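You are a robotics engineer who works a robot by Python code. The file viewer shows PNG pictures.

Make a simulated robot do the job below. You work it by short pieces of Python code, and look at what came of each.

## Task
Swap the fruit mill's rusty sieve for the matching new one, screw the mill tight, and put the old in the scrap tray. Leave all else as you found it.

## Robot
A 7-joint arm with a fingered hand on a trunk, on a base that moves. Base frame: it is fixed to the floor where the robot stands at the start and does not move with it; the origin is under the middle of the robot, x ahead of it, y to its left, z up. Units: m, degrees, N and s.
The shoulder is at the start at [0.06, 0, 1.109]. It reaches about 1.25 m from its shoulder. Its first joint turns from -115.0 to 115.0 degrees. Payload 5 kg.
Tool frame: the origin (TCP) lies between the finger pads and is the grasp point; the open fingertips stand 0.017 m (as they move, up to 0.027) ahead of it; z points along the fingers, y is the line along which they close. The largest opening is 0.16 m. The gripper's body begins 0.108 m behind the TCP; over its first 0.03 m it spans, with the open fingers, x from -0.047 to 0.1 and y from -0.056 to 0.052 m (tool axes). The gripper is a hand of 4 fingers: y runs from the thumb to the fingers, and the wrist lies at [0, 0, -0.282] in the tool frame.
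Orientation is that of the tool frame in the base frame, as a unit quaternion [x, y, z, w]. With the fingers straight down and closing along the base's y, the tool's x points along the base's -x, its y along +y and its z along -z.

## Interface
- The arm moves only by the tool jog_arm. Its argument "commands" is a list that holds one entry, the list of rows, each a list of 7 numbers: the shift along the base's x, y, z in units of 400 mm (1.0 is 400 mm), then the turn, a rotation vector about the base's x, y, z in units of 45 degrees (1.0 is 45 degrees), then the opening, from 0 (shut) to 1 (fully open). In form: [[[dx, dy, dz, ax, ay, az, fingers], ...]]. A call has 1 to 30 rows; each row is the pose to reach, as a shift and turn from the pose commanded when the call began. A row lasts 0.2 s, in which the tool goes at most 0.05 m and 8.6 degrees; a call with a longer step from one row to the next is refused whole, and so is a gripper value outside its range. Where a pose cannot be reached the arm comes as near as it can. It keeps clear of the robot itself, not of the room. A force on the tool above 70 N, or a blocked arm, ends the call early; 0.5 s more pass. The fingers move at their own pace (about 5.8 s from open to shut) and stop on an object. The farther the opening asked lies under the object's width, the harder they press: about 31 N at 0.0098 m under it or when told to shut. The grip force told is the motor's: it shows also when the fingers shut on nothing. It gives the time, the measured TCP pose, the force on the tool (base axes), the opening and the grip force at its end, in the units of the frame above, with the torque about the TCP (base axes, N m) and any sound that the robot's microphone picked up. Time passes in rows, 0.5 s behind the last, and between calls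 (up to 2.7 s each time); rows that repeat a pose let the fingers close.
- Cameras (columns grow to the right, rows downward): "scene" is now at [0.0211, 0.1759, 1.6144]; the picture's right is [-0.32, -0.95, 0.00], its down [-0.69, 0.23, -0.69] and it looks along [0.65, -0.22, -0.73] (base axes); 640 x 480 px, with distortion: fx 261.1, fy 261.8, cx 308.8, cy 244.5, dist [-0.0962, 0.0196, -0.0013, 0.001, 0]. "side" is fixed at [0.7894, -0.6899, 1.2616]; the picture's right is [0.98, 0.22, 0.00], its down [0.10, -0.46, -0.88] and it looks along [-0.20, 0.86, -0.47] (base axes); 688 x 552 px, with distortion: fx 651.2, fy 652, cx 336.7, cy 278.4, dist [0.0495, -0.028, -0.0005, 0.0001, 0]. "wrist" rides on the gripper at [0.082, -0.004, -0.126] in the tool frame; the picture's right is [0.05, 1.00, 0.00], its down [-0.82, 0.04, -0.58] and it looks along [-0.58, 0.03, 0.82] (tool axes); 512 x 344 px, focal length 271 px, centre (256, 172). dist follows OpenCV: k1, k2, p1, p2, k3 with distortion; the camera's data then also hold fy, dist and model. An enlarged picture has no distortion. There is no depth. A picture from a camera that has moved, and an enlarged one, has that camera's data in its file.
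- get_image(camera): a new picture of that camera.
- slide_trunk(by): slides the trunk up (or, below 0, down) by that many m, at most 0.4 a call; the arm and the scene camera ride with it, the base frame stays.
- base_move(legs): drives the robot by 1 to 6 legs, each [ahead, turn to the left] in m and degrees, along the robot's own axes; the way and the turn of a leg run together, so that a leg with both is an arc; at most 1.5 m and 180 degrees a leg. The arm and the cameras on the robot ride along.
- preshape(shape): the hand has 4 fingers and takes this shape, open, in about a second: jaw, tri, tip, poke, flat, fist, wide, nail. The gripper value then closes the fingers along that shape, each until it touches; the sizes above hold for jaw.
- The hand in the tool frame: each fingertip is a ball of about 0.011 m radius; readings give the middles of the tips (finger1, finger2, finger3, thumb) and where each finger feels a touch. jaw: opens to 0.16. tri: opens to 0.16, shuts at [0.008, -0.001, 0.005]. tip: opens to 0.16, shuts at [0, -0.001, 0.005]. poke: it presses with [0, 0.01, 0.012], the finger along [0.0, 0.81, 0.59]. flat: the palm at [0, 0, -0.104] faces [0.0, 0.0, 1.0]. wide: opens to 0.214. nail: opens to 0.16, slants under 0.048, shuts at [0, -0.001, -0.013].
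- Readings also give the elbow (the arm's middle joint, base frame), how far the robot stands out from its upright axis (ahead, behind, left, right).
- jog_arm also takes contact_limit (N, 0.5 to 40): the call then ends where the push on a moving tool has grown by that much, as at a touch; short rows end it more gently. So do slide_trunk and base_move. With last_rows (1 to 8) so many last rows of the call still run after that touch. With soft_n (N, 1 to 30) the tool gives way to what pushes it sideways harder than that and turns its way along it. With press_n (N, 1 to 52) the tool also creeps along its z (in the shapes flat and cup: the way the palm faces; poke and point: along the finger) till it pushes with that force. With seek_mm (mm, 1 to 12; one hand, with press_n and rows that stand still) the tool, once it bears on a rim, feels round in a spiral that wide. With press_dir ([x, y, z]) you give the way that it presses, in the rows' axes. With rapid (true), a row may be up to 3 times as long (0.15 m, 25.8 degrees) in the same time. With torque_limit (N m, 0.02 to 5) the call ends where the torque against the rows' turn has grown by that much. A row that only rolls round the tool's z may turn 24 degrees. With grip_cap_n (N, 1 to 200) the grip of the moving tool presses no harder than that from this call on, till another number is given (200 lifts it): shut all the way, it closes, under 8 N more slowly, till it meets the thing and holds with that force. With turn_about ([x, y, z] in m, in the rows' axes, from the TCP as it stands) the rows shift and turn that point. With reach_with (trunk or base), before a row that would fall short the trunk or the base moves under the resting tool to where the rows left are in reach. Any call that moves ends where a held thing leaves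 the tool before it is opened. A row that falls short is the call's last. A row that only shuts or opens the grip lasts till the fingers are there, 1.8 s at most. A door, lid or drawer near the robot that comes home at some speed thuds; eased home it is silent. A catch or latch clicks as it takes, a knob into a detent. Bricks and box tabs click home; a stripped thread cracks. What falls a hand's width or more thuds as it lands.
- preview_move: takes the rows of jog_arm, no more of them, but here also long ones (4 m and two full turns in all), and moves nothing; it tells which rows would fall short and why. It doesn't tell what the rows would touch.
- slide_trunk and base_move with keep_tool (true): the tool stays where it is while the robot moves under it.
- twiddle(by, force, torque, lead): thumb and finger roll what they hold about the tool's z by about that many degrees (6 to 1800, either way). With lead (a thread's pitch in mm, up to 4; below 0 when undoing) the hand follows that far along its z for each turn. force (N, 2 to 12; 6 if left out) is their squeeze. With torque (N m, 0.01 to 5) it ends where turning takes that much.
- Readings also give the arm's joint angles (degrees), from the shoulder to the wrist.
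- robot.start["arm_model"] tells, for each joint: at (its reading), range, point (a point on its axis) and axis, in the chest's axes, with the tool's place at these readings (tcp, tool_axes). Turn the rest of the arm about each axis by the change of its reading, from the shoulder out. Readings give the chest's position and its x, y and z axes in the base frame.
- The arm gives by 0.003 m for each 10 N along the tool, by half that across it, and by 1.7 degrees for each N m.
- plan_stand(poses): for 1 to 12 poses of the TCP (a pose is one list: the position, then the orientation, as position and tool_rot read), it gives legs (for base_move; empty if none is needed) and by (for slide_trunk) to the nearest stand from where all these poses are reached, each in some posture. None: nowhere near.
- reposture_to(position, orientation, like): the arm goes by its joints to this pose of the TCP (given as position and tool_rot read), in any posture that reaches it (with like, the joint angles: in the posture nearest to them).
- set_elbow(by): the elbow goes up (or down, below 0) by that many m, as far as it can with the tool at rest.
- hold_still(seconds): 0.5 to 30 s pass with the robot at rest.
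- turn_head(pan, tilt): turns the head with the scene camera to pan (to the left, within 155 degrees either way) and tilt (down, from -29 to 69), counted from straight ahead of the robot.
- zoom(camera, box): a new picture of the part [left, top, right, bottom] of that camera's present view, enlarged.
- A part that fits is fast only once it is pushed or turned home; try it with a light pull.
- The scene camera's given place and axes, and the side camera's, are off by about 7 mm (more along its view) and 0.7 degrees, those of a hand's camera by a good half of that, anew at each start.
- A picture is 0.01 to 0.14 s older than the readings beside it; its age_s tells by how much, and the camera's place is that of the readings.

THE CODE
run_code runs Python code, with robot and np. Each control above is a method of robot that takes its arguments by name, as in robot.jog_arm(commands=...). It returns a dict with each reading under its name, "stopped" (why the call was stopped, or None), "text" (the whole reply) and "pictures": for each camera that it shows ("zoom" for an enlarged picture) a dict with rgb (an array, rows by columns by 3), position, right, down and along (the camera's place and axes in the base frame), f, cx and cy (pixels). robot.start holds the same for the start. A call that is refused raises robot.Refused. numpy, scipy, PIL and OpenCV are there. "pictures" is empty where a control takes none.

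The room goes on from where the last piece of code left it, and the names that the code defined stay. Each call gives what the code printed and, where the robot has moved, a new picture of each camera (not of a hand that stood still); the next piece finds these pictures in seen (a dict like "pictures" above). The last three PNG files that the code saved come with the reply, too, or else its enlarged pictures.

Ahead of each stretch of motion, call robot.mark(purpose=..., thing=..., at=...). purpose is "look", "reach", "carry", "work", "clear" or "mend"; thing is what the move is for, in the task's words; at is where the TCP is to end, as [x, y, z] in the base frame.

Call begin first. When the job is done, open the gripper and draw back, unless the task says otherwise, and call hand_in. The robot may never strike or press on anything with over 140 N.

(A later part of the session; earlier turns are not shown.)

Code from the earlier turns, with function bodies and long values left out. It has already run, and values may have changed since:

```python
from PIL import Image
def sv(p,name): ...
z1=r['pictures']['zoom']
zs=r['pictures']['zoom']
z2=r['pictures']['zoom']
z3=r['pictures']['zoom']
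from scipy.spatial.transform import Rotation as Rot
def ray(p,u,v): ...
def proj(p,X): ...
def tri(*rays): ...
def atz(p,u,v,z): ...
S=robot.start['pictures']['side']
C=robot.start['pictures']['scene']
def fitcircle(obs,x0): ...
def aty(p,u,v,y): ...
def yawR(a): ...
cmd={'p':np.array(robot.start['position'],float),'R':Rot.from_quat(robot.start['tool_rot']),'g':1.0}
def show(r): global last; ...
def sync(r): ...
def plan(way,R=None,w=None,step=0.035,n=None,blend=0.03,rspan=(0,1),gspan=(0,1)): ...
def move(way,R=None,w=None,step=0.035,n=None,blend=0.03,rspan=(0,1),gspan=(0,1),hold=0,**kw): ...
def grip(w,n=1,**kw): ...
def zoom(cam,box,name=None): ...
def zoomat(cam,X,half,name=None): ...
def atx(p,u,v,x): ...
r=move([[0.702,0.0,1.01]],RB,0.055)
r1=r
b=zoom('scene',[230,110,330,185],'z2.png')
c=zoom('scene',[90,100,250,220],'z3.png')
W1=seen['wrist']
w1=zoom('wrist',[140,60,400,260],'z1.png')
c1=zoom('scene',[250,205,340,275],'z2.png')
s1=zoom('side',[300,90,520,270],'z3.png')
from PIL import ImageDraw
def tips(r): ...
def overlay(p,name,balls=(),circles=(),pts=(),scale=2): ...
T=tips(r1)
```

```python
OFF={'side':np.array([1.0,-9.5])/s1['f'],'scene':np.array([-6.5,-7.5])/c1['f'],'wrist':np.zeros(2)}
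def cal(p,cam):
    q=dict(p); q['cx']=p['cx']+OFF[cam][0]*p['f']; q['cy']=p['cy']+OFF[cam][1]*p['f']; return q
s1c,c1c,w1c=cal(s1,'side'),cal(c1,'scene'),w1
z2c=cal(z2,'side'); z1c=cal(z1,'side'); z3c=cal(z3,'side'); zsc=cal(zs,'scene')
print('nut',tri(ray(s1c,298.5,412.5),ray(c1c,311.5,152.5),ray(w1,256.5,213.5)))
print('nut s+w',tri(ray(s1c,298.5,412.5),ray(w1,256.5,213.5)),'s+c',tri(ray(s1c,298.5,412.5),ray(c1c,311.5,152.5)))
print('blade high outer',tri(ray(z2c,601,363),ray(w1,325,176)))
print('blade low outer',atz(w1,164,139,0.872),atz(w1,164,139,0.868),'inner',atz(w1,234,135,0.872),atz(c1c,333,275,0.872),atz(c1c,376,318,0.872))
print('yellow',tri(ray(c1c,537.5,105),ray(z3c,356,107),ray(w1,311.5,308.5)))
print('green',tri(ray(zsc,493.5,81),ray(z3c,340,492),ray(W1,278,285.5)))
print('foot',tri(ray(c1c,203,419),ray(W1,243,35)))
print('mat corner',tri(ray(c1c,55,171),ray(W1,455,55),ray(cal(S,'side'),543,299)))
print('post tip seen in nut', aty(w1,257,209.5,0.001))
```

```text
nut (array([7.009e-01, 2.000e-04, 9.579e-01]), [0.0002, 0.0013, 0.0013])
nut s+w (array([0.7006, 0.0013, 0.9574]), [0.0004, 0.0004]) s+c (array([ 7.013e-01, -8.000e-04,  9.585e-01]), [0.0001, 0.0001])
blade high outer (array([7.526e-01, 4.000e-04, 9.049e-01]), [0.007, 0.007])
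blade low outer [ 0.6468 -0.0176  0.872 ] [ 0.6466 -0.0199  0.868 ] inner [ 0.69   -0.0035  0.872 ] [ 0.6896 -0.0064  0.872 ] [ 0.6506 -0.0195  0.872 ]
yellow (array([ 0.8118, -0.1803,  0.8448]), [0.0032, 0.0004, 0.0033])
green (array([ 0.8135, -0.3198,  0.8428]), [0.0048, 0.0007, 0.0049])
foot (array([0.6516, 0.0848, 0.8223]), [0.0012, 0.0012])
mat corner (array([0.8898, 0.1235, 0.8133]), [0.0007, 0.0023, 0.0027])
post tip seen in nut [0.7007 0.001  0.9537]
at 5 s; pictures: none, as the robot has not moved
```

```python
def RT(tilt,yaw=-90): return Rot.from_euler('y',-tilt,degrees=True)*yawR(yaw)
def clearance(rows):
    # wrist capsule vs possible shelf / lamp corners, less what it was at the touch
    out=[]
    for row in rows:
        p=cmd['p']+0.4*np.array(row[:3]); R=Rot.from_rotvec(np.radians(45*np.array(row[3:6])))*cmd['R']
        w=p+R.apply([0,0,-0.282]); m=[]
        for cx,cz in ((0.72,1.32),(0.72,1.3135),(0.737,1.306)):
            def dist(wx,wz):
                v=np.array([cx-wx,cz-wz]); u=np.array([-0.75,0.66]); s=max(0,v@u); return np.linalg.norm(v-s*u)
            m.append(dist(w[0],w[2])-dist(0.674,1.296))
        out.append(min(m))
    return np.round(out,3)
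way=[[0.698,0.010,0.973],[0.7006,0.0004,0.9572]]
rows,_,_,_=plan(way,RT(4),0.045,step=0.016,rspan=(0,0.6)); print(clearance(rows))
assert clearance(rows).min()>0
robot.mark(purpose='reach',thing="the mill's nut",at=way[-1])
r=move(way,RT(4),0.045,step=0.016,rspan=(0,0.6))
def look(X,r,hs=60,hc=40,hw=90,circles=(),pts=(),ov=True):
    T=tips(r); out=[]
    for cam,h,n in (('side',hs,'z1.png'),('scene',hc,'z2.png'),('wrist',hw,'z3.png')):
        p=cal(zoomat(cam,X,h),cam); out.append(p)
        overlay(p,n,balls=[(T[1],0.010),(T[3],0.012)] if ov else [],circles=circles,pts=pts)
    return out
s2,c2,w2=look([0.701,0,0.955],r,circles=[([0.7009,0.0004,0.9578],0.0155)])
```

```text
[0.    0.003 0.007 0.013 0.015 0.021 0.024]
Traceback (most recent call last):
  File "code12", line 17, in <module>
    assert clearance(rows).min()>0
           ^^^^^^^^^^^^^^^^^^^^^^^
AssertionError
at 5 s; pictures: none, as the robot has not moved
```

```python
print(clearance([[0]*7]))
rows,_,_,_=plan(way,RT(4),0.045,step=0.016,rspan=(0,0.35)); print(clearance(rows))
assert clearance(rows).min()>clearance([[0]*7])[0]
robot.mark(purpose='reach',thing="the mill's nut",at=way[-1])
r=move(way,RT(4),0.045,step=0.016,rspan=(0,0.35))
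def look(X,r,hs=60,hc=40,hw=90,circles=(),pts=(),ov=True):
    T=tips(r); out=[]
    for cam,h,n in (('side',hs,'z1.png'),('scene',hc,'z2.png'),('wrist',hw,'z3.png')):
        p=cal(zoomat(cam,X,h),cam); out.append(p)
        overlay(p,n,balls=[(T[1],0.010),(T[3],0.012)] if ov else [],circles=circles,pts=pts,scale=1 if not ov else 2)
    return out
s2,c2,w2=look([0.701,0,0.955],r,circles=[([0.7009,0.0004,0.9578],0.0155)])
```

```text
[-0.001]
[0.002 0.009 0.013 0.013 0.015 0.021 0.024]
{'t': 6.4, 'stopped': None, 'position': [0.6993, 0.0023, 0.957], 'tool_rot': [0.706, 0.708, 0.023, 0.026], 'contact_force': [0.6, -1.2, 0.5], 'torque': [-0.03, -0.01, 0.01], 'grip_width': 0.0459, 'grasp_force': 0.0}
   fingertips [[0.0298, 0.1248, -0.0148], [0.0003, 0.0335, 0.0055], [-0.0294, 0.1257, -0.015], [0.0007, -0.0346, 0.0044]]
   joint angles [-1.6, 27.0, -1.8, 108.2, 1.0, 40.9, -0.8]
   elbow [0.326, 0.0047, 1.5334]
   joints allow a turn about the tool's z of [220.0, -220.0]
   the wrist leant on something, up to 7 N 
   stops so far 1
at 6 s; pictures: scene, wrist, side, z1.png, z2.png, z3.png
```

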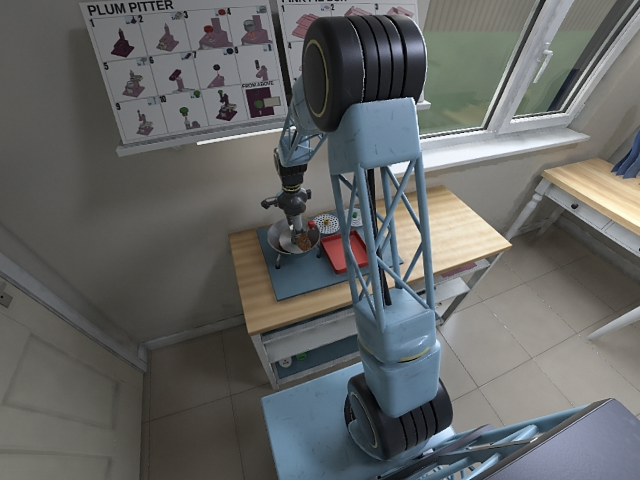

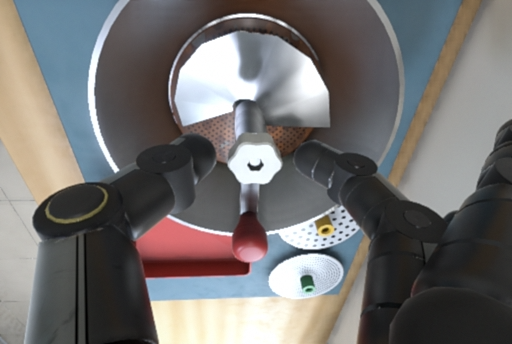

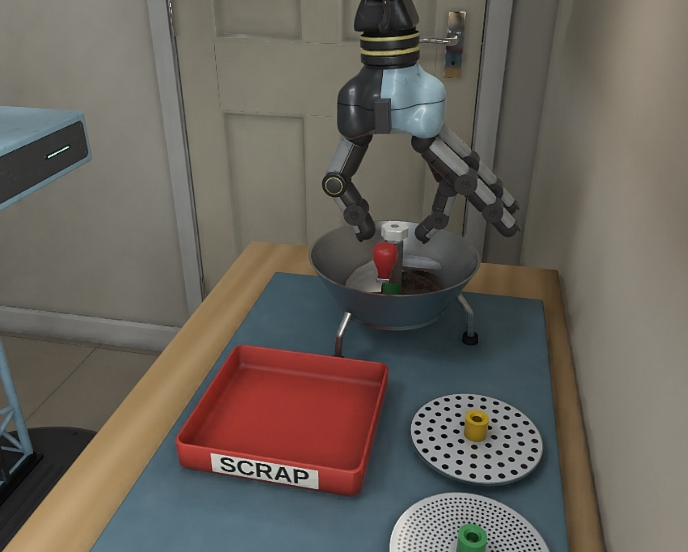

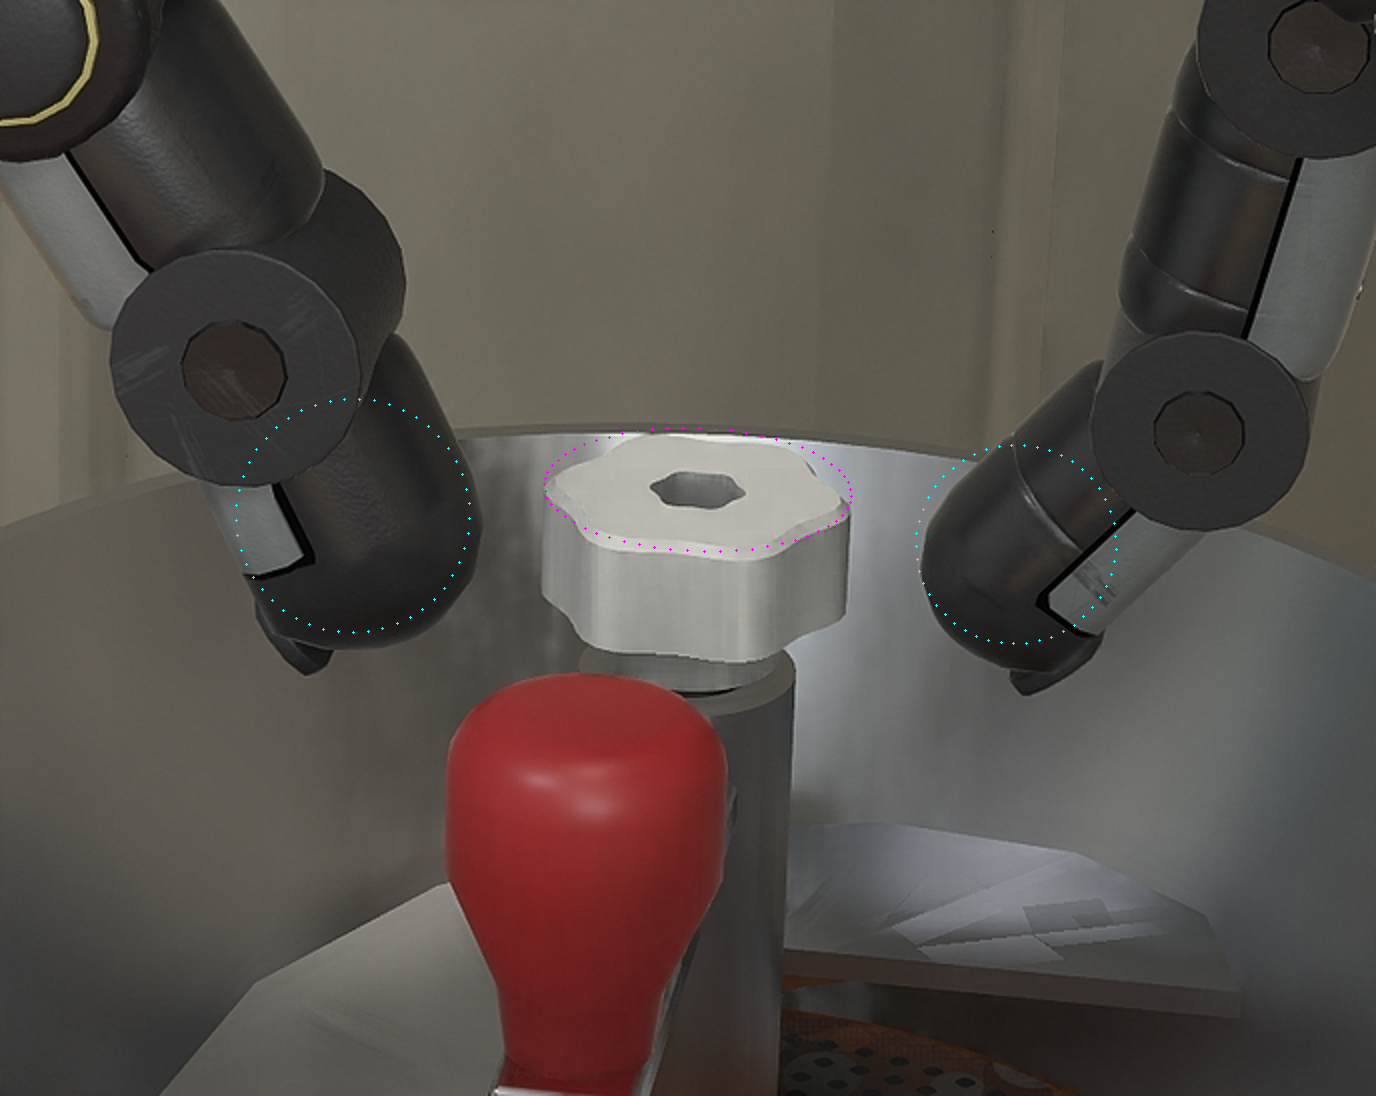

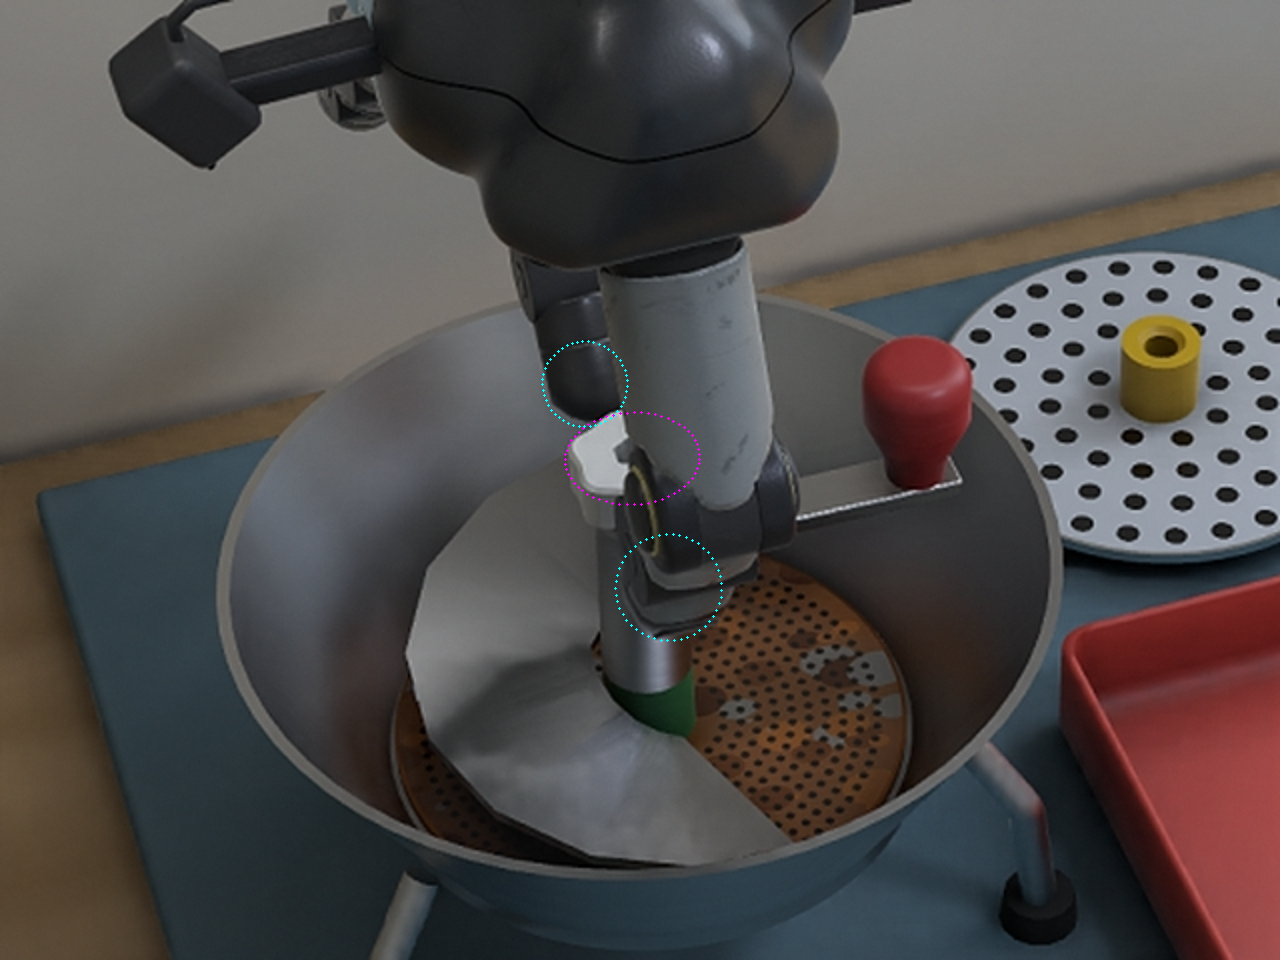

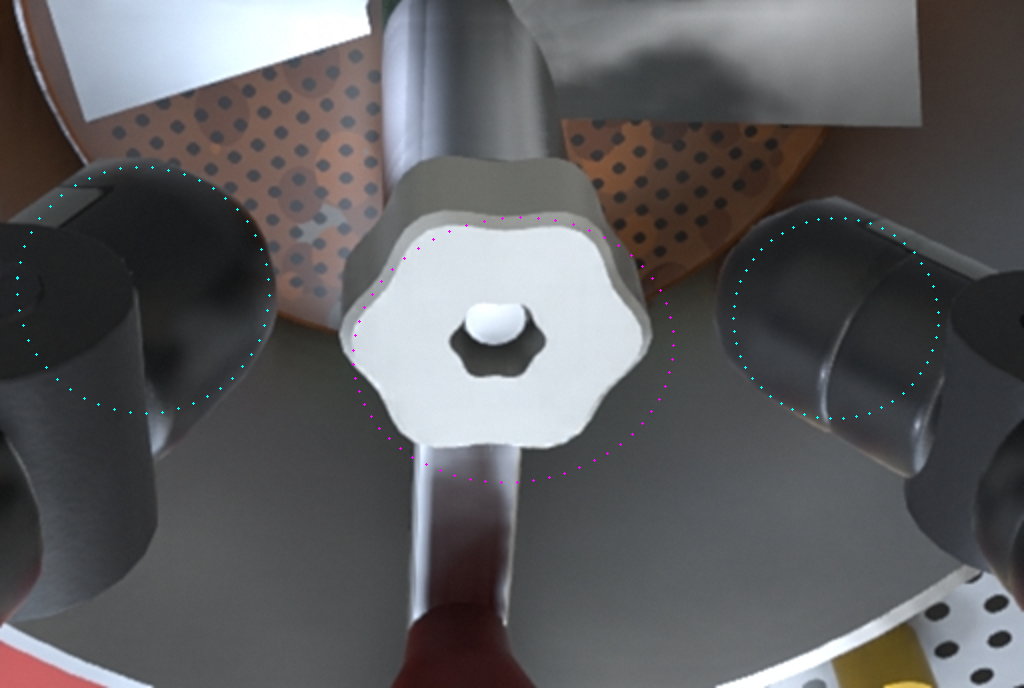

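```python
sync(r); r2=r
robot.mark(purpose='work',thing="the mill's nut",at=[0.6993,0.0023,0.959])
r=robot.twiddle(by=-360,force=8,lead=-2); print(r['text'])
s3,c3,w3=look([0.701,0,0.955],r,ov=False,circles=[([0.7009,0.0004,0.9578],0.0155)])
```

```text
t: 36.6
position: [0.6986, 0.0008, 0.9581]
tool_rot: [-0.704, 0.71, -0.02, 0.017]
contact_force: [-1.0, 0.1, -0.4]
mean force: [-0.02, 0.17, 0.23]
torque: [-0.02, 0.0, 0.03]
grip_width: 0.0351
grasp_force: 0.0
shape: tip
fingertips: [[0.0303, 0.1214, -0.0127], [0.0001, 0.0275, 0.0064], [-0.0302, 0.1224, -0.0125], [0.0, -0.0301, 0.0041]]
joint angles: [33.5, 34.3, 44.2, 107.6, -32.5, 48.0, -152.3]
elbow: [0.3318, -0.1437, 1.5019]
trunk travel left (down, up): [-0.464, 0.526]
robot x, y, heading: [0.003, -0.0013, -0.3]
stands out: [0.779, 0.31, 0.35, 0.35]
chest position: [-0.0005, 0.0001, 1.1089]
chest axes: [[1.0, 0.0, -0.0001], [0.0, 1.0, 0.0], [0.0001, 0.0, 1.0]]
head pan, tilt: [-18.8, 46.6]
stops so far: 1
fingers rolled: -360.0
strokes: 4
at 37 s; pictures: scene, wrist, side, z1.png, z2.png, z3.png
```

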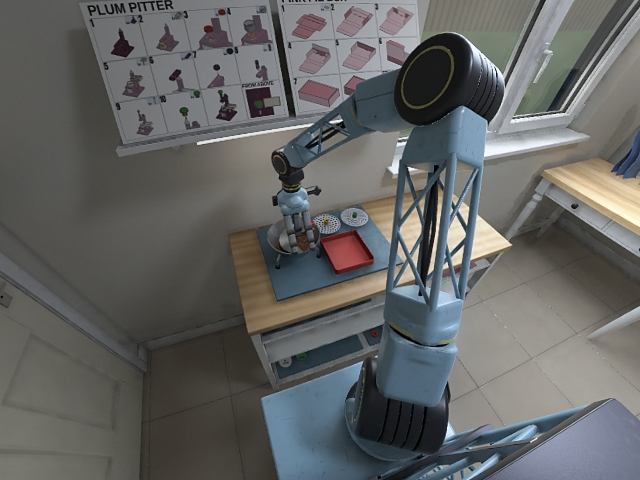

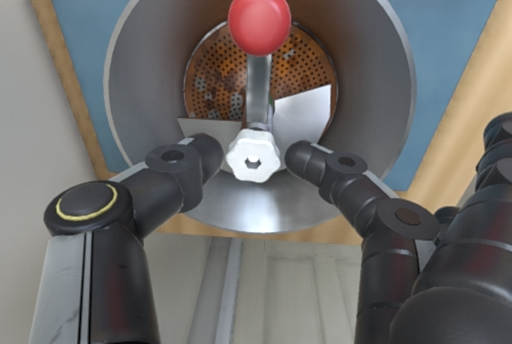

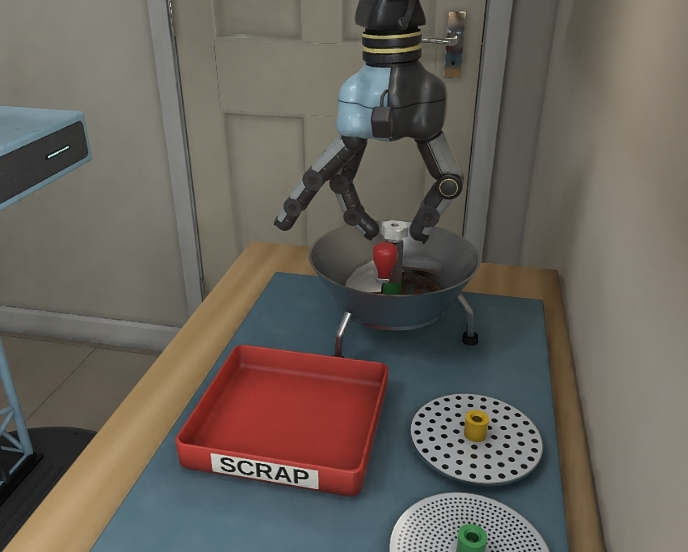

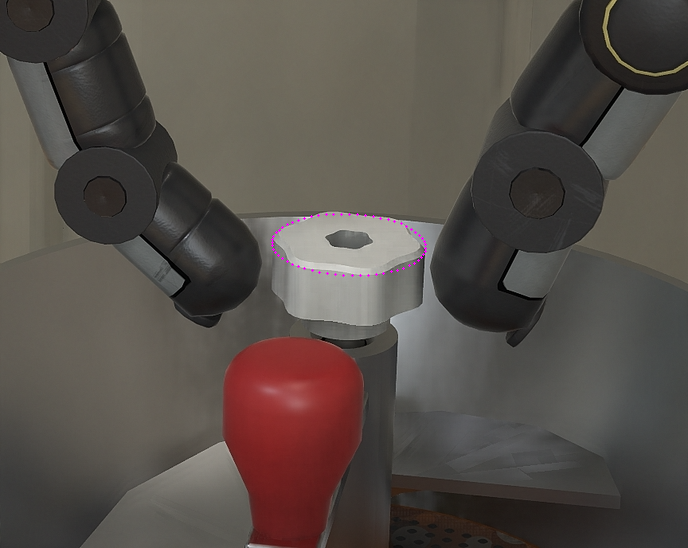

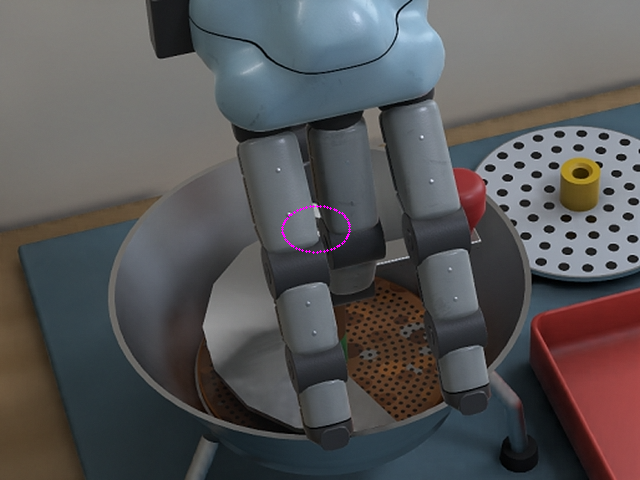

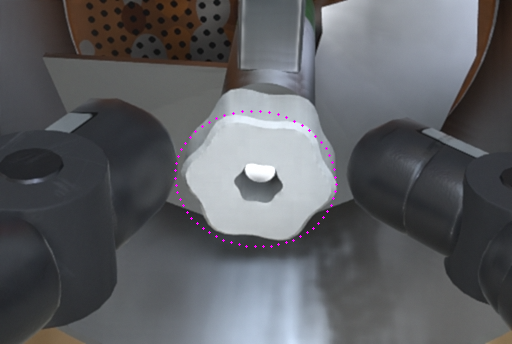

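```python
r3=r
robot.mark(purpose='work',thing="the mill's nut",at=[0.699,0.001,0.965])
r=robot.twiddle(by=-1800,force=8,lead=-1.25); print(r['text'])
s4,c4,w4=look([0.701,0,0.955],r,ov=False,circles=[([0.7009,0.0004,0.9578],0.0155)])
```

```text
t: 103.8
position: [0.6992, 0.0009, 0.9621]
tool_rot: [0.82, -0.571, 0.016, -0.003]
contact_force: [-0.1, 0.3, 0.3]
mean force: [0.09, -0.02, -0.15]
torque: [0.02, 0.0, -0.04]
grip_width: 0.0333
grasp_force: 0.2
shape: tip
fingertips: [[0.0299, 0.1205, -0.0109], [-0.0005, 0.0268, 0.007], [-0.0295, 0.122, -0.0134], [0.0001, -0.0286, 0.0033]]
joint angles: [38.1, 38.0, 52.1, 106.4, -38.7, 53.0, -168.3]
elbow: [0.342, -0.1773, 1.4827]
trunk travel left (down, up): [-0.463, 0.527]
robot x, y, heading: [0.003, -0.0013, -0.3]
stands out: [0.78, 0.31, 0.35, 0.35]
chest position: [0.0002, 0.0005, 1.1071]
chest axes: [[1.0, 0.0, -0.0001], [0.0, 1.0, 0.0], [0.0001, 0.0, 1.0]]
head pan, tilt: [-18.8, 46.6]
stops so far: 1
fingers rolled: -920.0
strokes: 6
at 104 s; pictures: scene, wrist, side, z1.png, z2.png, z3.png
```

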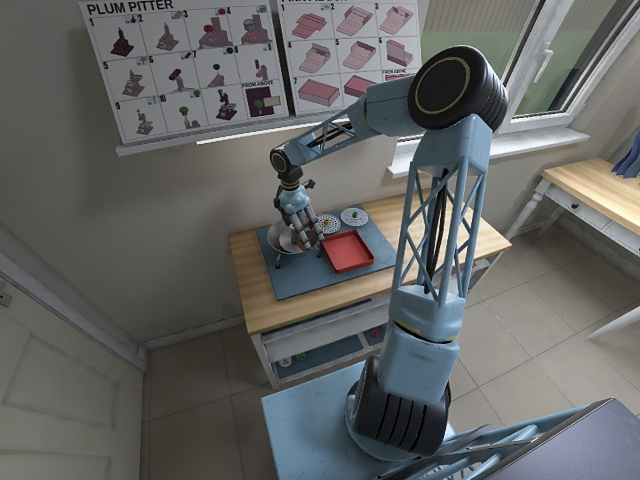

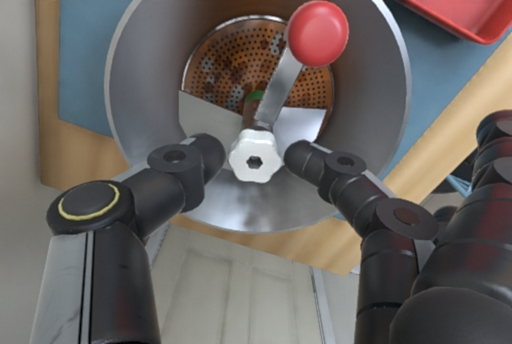

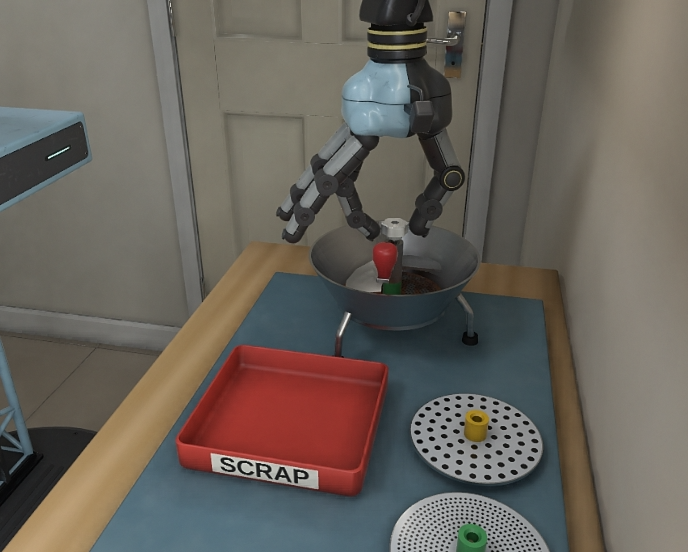

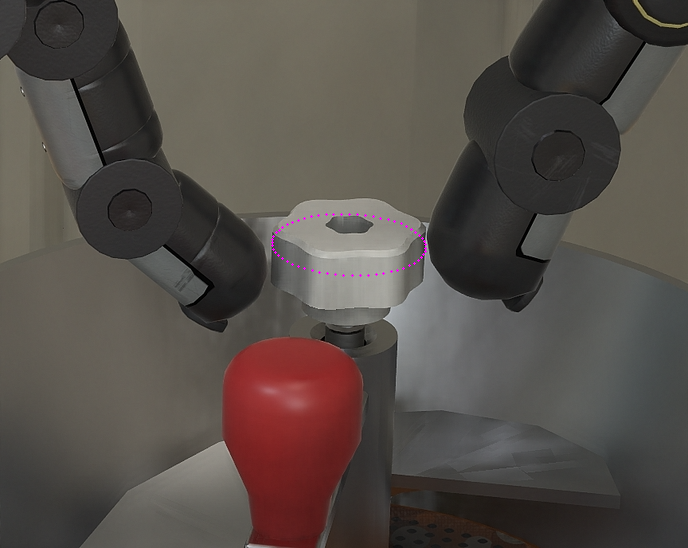

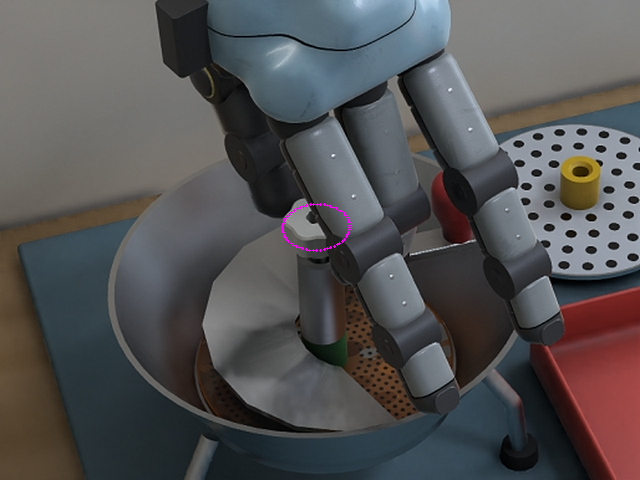

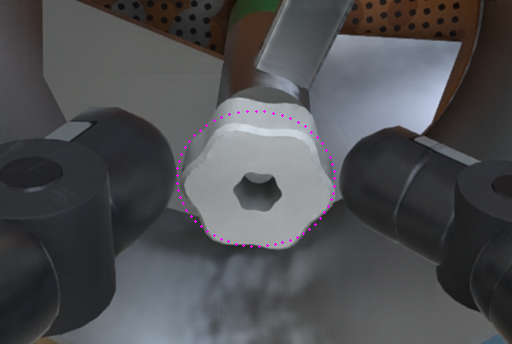

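```python
r4=r
robot.mark(purpose='work',thing="the mill's nut",at=[0.699,0.001,0.967])
r=robot.twiddle(by=-1800,force=8,lead=-1.25); print(r['text'])
s5,c5,w5=look([0.701,0,0.955],r,ov=False)
zoom('scene',[235,115,335,190],'z2.png');
```

```text
t: 119.2
position: [0.6999, -0.0008, 0.9659]
tool_rot: [0.823, -0.568, 0.016, -0.004]
contact_force: [-0.1, -0.1, -0.1]
torque: [0.0, -0.02, -0.02]
grip_width: 0.022
grasp_force: 8.0
shape: tip
fingertips: [[0.0303, 0.0937, 0.0042], [-0.0006, 0.0213, 0.0058], [-0.0301, 0.1081, -0.0012], [0.0001, -0.0244, 0.0039]]
touch: [-, [0.0001, 0.0124, 0.0059], -, [-0.0012, -0.0142, 0.0035]]
joint angles: [41.5, 40.5, 57.6, 106.2, -42.8, 55.8, -165.8]
elbow: [0.3394, -0.2006, 1.4721]
trunk travel left (down, up): [-0.462, 0.528]
robot x, y, heading: [0.003, -0.0013, -0.3]
stands out: [0.777, 0.31, 0.35, 0.35]
chest position: [-0.0003, -0.0, 1.1081]
chest axes: [[1.0, 0.0, -0.0001], [0.0, 1.0, 0.0], [0.0001, 0.0, 1.0]]
head pan, tilt: [-18.8, 46.6]
stops so far: 1
fingers rolled: -180.0
strokes: 2
stopped: it has come off its thread and is still held
at 119 s; pictures: scene, wrist, side, z1.png, z3.png, z2.png
```

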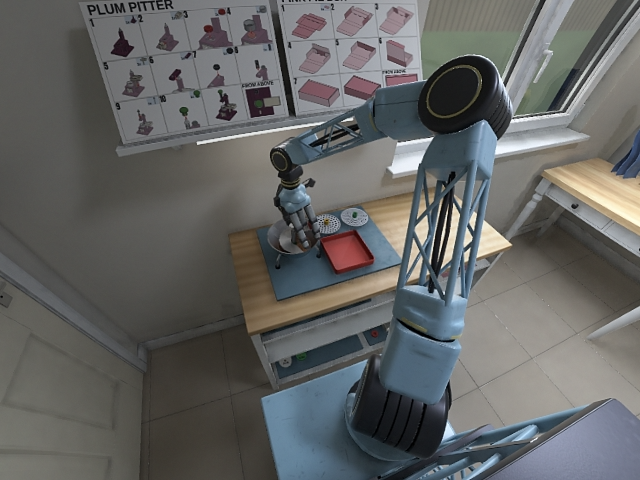

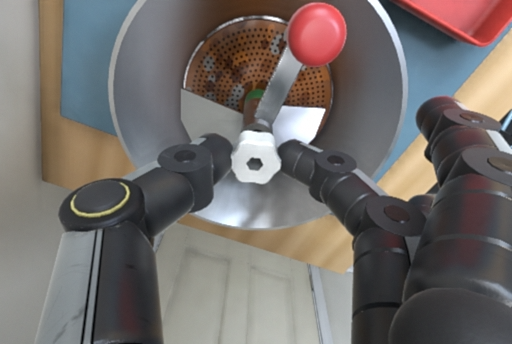

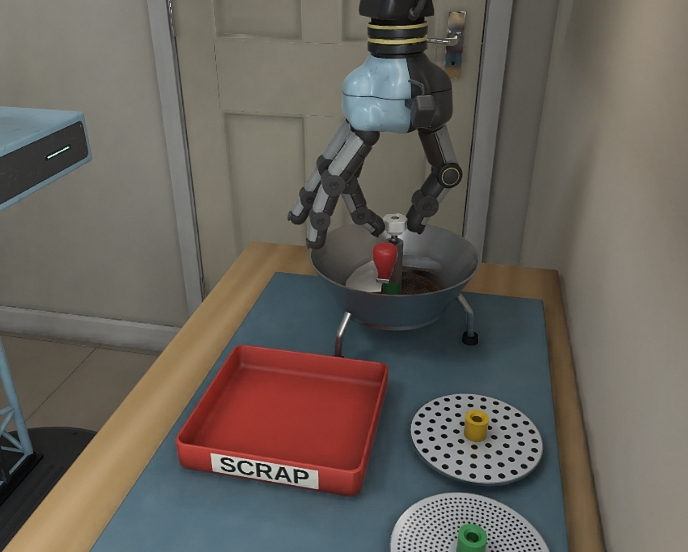

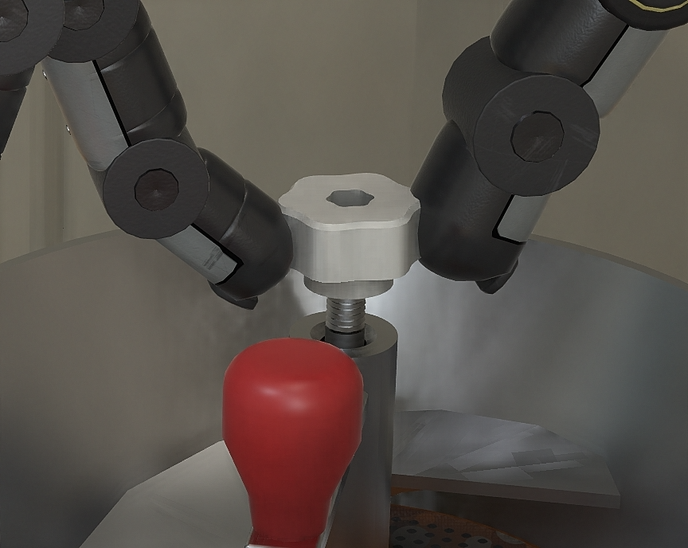

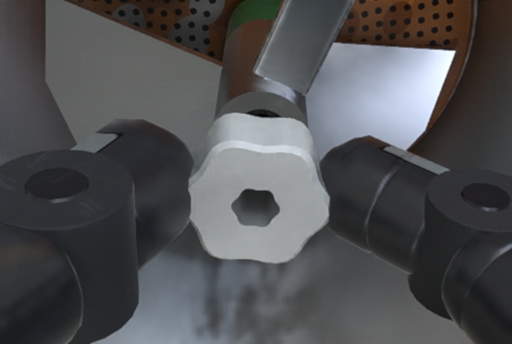

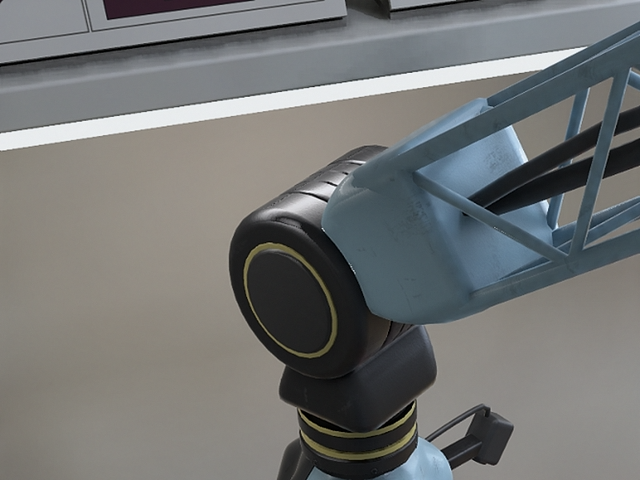

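```python
r5=r; sync(r); cmd['g']=0.0
NUT=np.array([0.55,0.175])
way=[[0.6999,-0.0008,0.981],[0.62,0.09,0.985],[*NUT,0.965],[*NUT,0.832]]
rows,_,_,_=plan(way,yawR(15),0,step=0.025,blend=0.03,rspan=(0.06,0.8)); print(len(rows),clearance(rows)); print(np.round(np.array(rows)[:6,:3]*400,1))
print(robot.preview_move(commands=[rows])['text'])
print('post',aty(s5,346,312,0.0008),aty(s5,349,281,0.0008),aty(s5,350,198,0.0008),aty(s5,345,334,0.0008))
print('post tip',aty(w2,248,160,0.002),aty(w3,260,170,0.0))
```

```text
22 [0.008 0.002 0.005 0.013 0.024 0.035 0.046 0.058 0.07  0.083 0.096 0.108
 0.121 0.134 0.144 0.153 0.164 0.176 0.188 0.196 0.202 0.204]
[[  0.    0.    3.4]
 [ -0.4   0.5  11.3]
 [ -7.7   8.7  15.5]
 [-19.1  21.7  16.1]
 [-32.6  37.   16.7]
 [-46.1  52.4  17.4]]
every row is in reach
fingertips at the last pose, as now bent (base frame): [[0.496, 0.259, 0.828], [0.544, 0.196, 0.826], [0.551, 0.288, 0.834], [0.556, 0.152, 0.828]]
post [7.010e-01 8.000e-04 9.425e-01] [7.013e-01 8.000e-04 9.494e-01] [7.008e-01 8.000e-04 9.677e-01] [7.010e-01 8.000e-04 9.375e-01]
post tip [0.6994 0.002  0.9537] [0.7002 0.     0.9537]
at 119 s; pictures: scene, wrist, side
```

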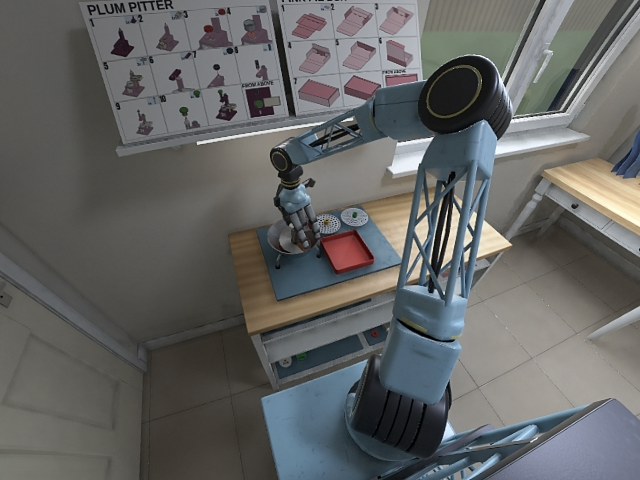

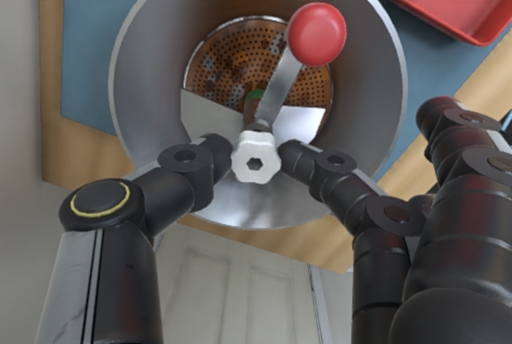

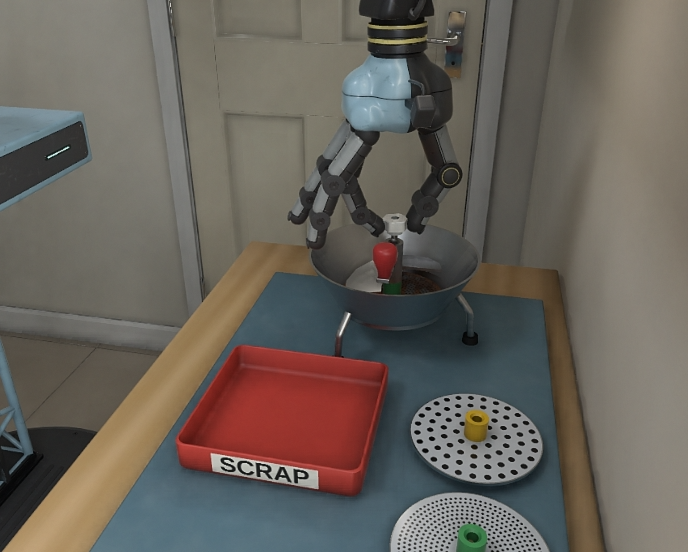

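```python
def cur(): return (cmd['p'].copy(),cmd['R'],cmd['g'])
def seg(start,way,R=None,w=None,step=0.035,n=None,blend=0.03,rspan=(0,1),gat=0,ease=(0.2,0.2)):
    p0,Ra,g0=start
    P=[np.array(p0,float)]+[np.array(x,float) for x in way]; pts=[P[0]]
    for i in range(1,len(P)-1):
        a,b,c=P[i-1],P[i],P[i+1]; la,lc=np.linalg.norm(a-b),np.linalg.norm(c-b); k=min(blend,la/2,lc/2)
        s,e=b+(a-b)/la*k,b+(c-b)/lc*k
        for t in np.linspace(0,1,9): pts.append((1-t)**2*s+2*t*(1-t)*b+t*t*e)
    pts.append(P[-1]); pts=np.array(pts); L=np.r_[0,np.cumsum(np.linalg.norm(np.diff(pts,axis=0),axis=1))]
    R=Ra if R is None else R; rv=(R*Ra.inv()).as_rotvec(); g=g0 if w is None else w/0.16
    k=1/(1-0.5*(ease[0]+ease[1]))*1.03
    if n is None: n=int(max(1,np.ceil(k*L[-1]/step),np.ceil(k*np.degrees(np.linalg.norm(rv))/8.2/(rspan[1]-rspan[0]))))
    t=np.linspace(0,1,401); v=np.minimum(1,np.minimum(t/max(ease[0],1e-6),(1-t)/max(ease[1],1e-6))+0.05); s=np.r_[0,np.cumsum((v[1:]+v[:-1])/2)]; s/=s[-1]
    out=[]
    for i in range(1,n+1):
        f=np.interp(i/n,t,s)
        p=np.array([np.interp(f*L[-1],L,pts[:,k]) for k in range(3)]) if L[-1]>1e-9 else P[-1]
        fr=np.clip((f-rspan[0])/(rspan[1]-rspan[0]),0,1)
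        out.append((p,Rot.from_rotvec(rv*fr)*Ra,g if f>=gat else g0))
    return out
def torows(poses):
    return [[float(x) for x in (*((p-cmd['p'])/0.4),*(np.degrees((R*cmd['R'].inv()).as_rotvec())/45),g)] for p,R,g in poses]
def run(poses,**kw):
    assert len(poses)<=30,len(poses)
    r=robot.jog_arm(commands=[torows(poses)],**kw); cmd['g']=poses[-1][2]
    if r['stopped'] or 'press_n' in kw or 'soft_n' in kw: sync(r)
    else: cmd['p'],cmd['R']=poses[-1][0].copy(),poses[-1][1]
    show(r); return r
p0=cmd['p'].copy()
NUT=np.array([0.55,0.18])
ps=[(p0+[0,0,dz],cmd['R'],0.0) for dz in (0.003,0.007,0.010)]
ps+=seg(ps[-1],[[0.63,0.07,0.99],[*NUT,0.965],[*NUT,0.832]],yawR(15),0,step=0.03,blend=0.05,rspan=(0.08,0.85))
print(len(ps),clearance(torows(ps)))
robot.mark(purpose='carry',thing="the mill's nut",at=[*NUT,0.818])
r=run(ps,grip_cap_n=8)
if not r['stopped']:
    r=run(seg(cur(),[[*NUT,0.810]],step=0.002,ease=(0,0)),contact_limit=3)
s6,c6,w6=look(np.array(r['position'])-[0,0,0.005],r,hs=45,hc=30,ov=False)
```

```text
23 [0.008 0.005 0.003 0.004 0.008 0.015 0.025 0.037 0.049 0.062 0.074 0.087
 0.099 0.112 0.125 0.138 0.149 0.16  0.172 0.185 0.195 0.202 0.204]
{'t': 124.1, 'stopped': None, 'position': [0.5495, 0.1808, 0.8326], 'tool_rot': [-0.132, 0.991, 0.0, 0.0], 'contact_force': [-0.3, 0.2, -0.2], 'torque': [0.02, 0.02, 0.0], 'grip_width': 0.0216, 'grasp_force': 7.5}
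   fingertips [[0.0303, 0.0937, 0.0042], [0.0003, 0.0225, 0.006], [-0.0301, 0.1081, -0.0012], [0.0001, -0.0244, 0.0039]]
   touch [None, [0.0, 0.0135, 0.0056], None, [-0.0014, -0.014, 0.0044]]
   joint angles [3.5, 33.9, 28.2, 124.9, -33.2, 28.6, -54.8]
   elbow [0.3741, 0.0031, 1.4982]
   joints allow a turn about the tool's z of [320.0, -150.0]
   stops so far 1
{'t': 126.4, 'stopped': "stopped in row 9: the force on the tool changed by as much as was asked; the commanded pose now lies on the row's line, as far along as the tool got", 'position': [0.5498, 0.1795, 0.8185], 'tool_rot': [-0.132, 0.991, 0.0, 0.0], 'contact_force': [-0.4, 0.3, -0.3], 'torque': [0.02, 0.01, 0.01], 'grip_width': 0.021, 'grasp_force': 7.8}
   fingertips [[0.0303, 0.0937, 0.0042], [-0.0004, 0.023, 0.0069], [-0.0301, 0.1081, -0.0012], [0.0, -0.0231, 0.0045]]
   touch [None, [-0.0003, 0.0151, 0.0077], None, [-0.0012, -0.0125, 0.005]]
   joint angles [3.1, 35.3, 27.6, 124.9, -35.3, 27.5, -53.0]
   elbow [0.3807, 0.0034, 1.4942]
   joints allow a turn about the tool's z of [320.0, -150.0]
   stops so far 1
   stopped in row 9 the force on the tool changed by as much as was asked; the commanded pose now lies on the row's line, as far along as the tool got
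at 126 s; pictures: scene, wrist, side, z1.png, z2.png, z3.png
```

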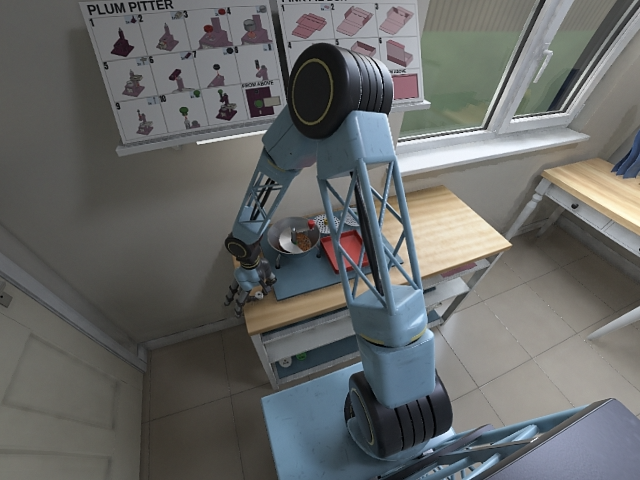

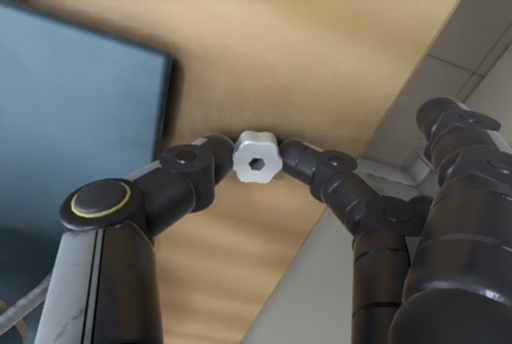

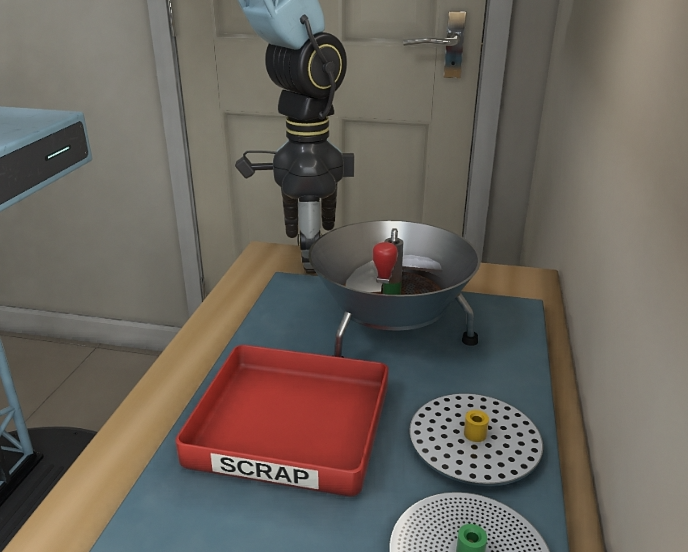

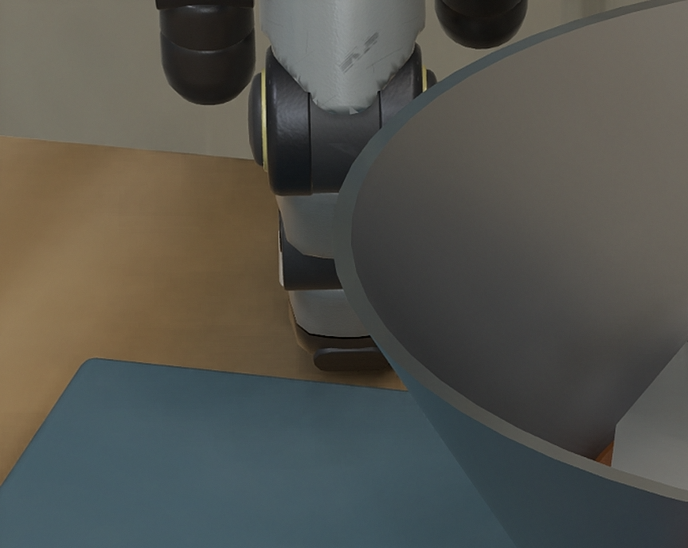

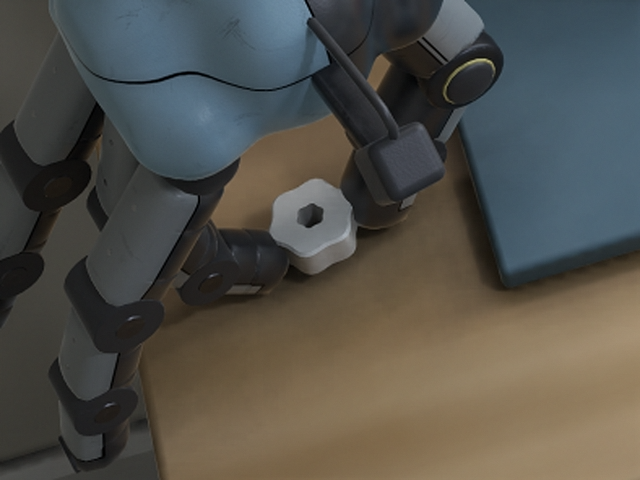

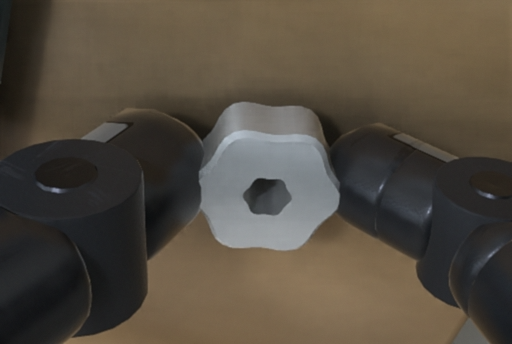

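```python
r6=r
s7=cal(zoomat('side',[0.701,0,0.92],58,'z1.png'),'side')
c7=cal(zoomat('scene',[0.701,0,0.91],30,'z2.png'),'scene')
print(s7['f'],c7['f'])
print('blade high outer top',tri(ray(s5,620,492),ray(w2,460,63),ray(w5,48,55-0)) , tri(ray(s3,620,492),ray(w2,460,63),ray(w3,43,57)))
print('blade low outer',tri(ray(w2,43.5,60),ray(w3,0,0))[0:0],tri(ray(w2,43.5,60),ray(w4,463,42),ray(w5,456,51),ray(w1,164,139)))
print('blade low inner',tri(ray(w2,185,17),ray(c1c,333,275),ray(w1,234,135)))
```

```text
3841.7 2774.3
blade high outer top (array([0.7551, 0.0075, 0.9097]), [0.0063, 0.0046, 0.0076]) (array([7.576e-01, 9.000e-04, 9.067e-01]), [0.0019, 0.0012, 0.0007])
blade low outer () (array([ 0.6462, -0.0182,  0.871 ]), [0.0003, 0.0007, 0.0006, 0.0005])
blade low inner (array([ 0.6886, -0.0044,  0.8722]), [0.002, 0.002, 0.0016])
at 126 s; pictures: z1.png, z2.png
```

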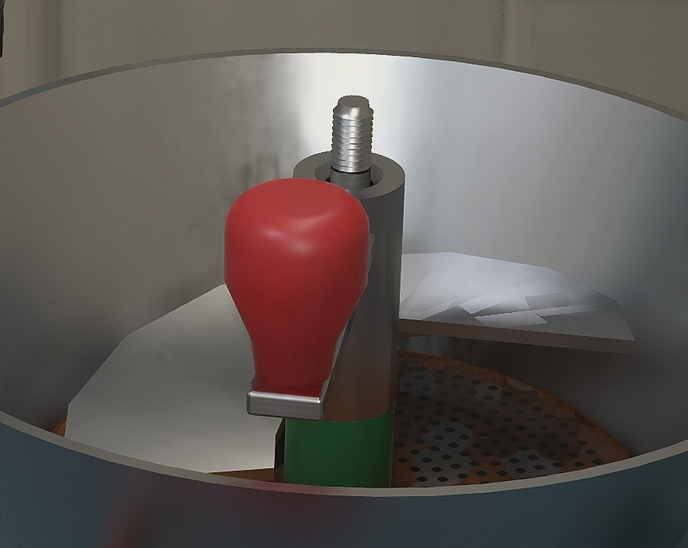

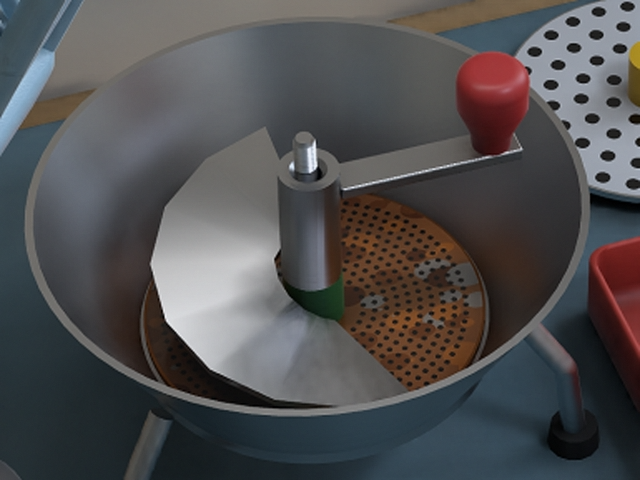

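```python
Cc=cal(C,'scene')
print('mat right corners',atz(Cc,401,261,0.813),atz(Cc,372,201,0.813),'table',atz(Cc,511,245,0.8),atz(Cc,443,185,0.8))
AX=np.array([0.7001,0.0005])
def RP(yaw,lean,lev=2.5):
    # lean: the wrist goes toward the tool's +x (about the closing line); lev: levels finger and thumb
    return yawR(yaw)*Rot.from_euler('y',-lean,degrees=True)*Rot.from_euler('x',-lev,degrees=True)
RR=RP(-70,20)
print('wrist offset',RR.apply([0,0,-0.282]), 'tips',RR.apply([[0,0.021,0.006],[0,-0.023,0.004]]))
def tcp_for(mid,R): return np.array(mid)-R.apply([0,0,0.005])
PR=tcp_for([*AX,0.926],RR); print(PR)
NUTP=np.array([0.5498,0.180,0.8185])
robot.mark(purpose='clear',thing="the mill's nut",at=[0.575,0.155,0.97])
ps=[(cmd['p'].copy(),cmd['R'],0.040/0.16)]
ps+=seg(ps[-1],[[*cmd['p'][:2],0.88],[0.575,0.155,0.97]],yawR(-15),0.06,step=0.03,rspan=(0.2,1),gat=0.2)
r=run(ps)
robot.mark(purpose='reach',thing="the mill's crank",at=PR.tolist())
r=robot.preshape(shape='jaw'); cmd['g']=1.0; show(r)
print(cmd['p'])
```

```text
mat right corners [ 0.5248 -0.3909  0.813 ] [ 0.91   -0.4678  0.813 ] table [ 0.4434 -0.9346  0.8   ] [ 0.9301 -0.9382  0.8   ]
wrist offset [-0.04451518  0.08633971  0.2647411 ] tips [[ 0.02055474  0.00563297 -0.00477202]
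 [-0.02084358 -0.00940609 -0.00469794]]
[0.69931072 0.00203085 0.93069399]
{'t': 129.7, 'stopped': None, 'position': [0.5746, 0.1569, 0.9708], 'tool_rot': [0.132, 0.991, 0.002, 0.002], 'contact_force': [0.5, 0.2, 0.0], 'torque': [0.01, 0.06, 0.04], 'grip_width': 0.0602, 'grasp_force': 0.1}
   fingertips [[0.0303, 0.1252, -0.0147], [0.0, 0.0401, 0.0061], [-0.0305, 0.1251, -0.0149], [0.0003, -0.0419, 0.0037]]
   joint angles [10.0, 21.1, 31.5, 119.8, -15.7, 43.0, -43.5]
   elbow [0.2756, -0.0133, 1.5592]
   joints allow a turn about the tool's z of [290.0, -170.0]
   stops so far 1
{'t': 130.6, 'stopped': None, 'position': [0.5748, 0.157, 0.9706], 'tool_rot': [0.131, 0.991, 0.001, 0.001], 'contact_force': [-0.2, 0.0, -0.1], 'torque': [-0.01, -0.01, -0.02], 'grip_width': 0.1602, 'grasp_force': 0.0}
   fingertips [[0.0301, 0.0912, 0.0062], [-0.0001, 0.0892, 0.006], [-0.0293, 0.0912, 0.0059], [-0.0001, -0.0892, 0.0053]]
   joint angles [10.0, 21.1, 31.5, 119.8, -15.8, 43.0, -43.5]
   elbow [0.2756, -0.0133, 1.5592]
   stops so far 1
[0.575 0.155 0.97 ]
at 131 s; pictures: scene, wrist, side
```

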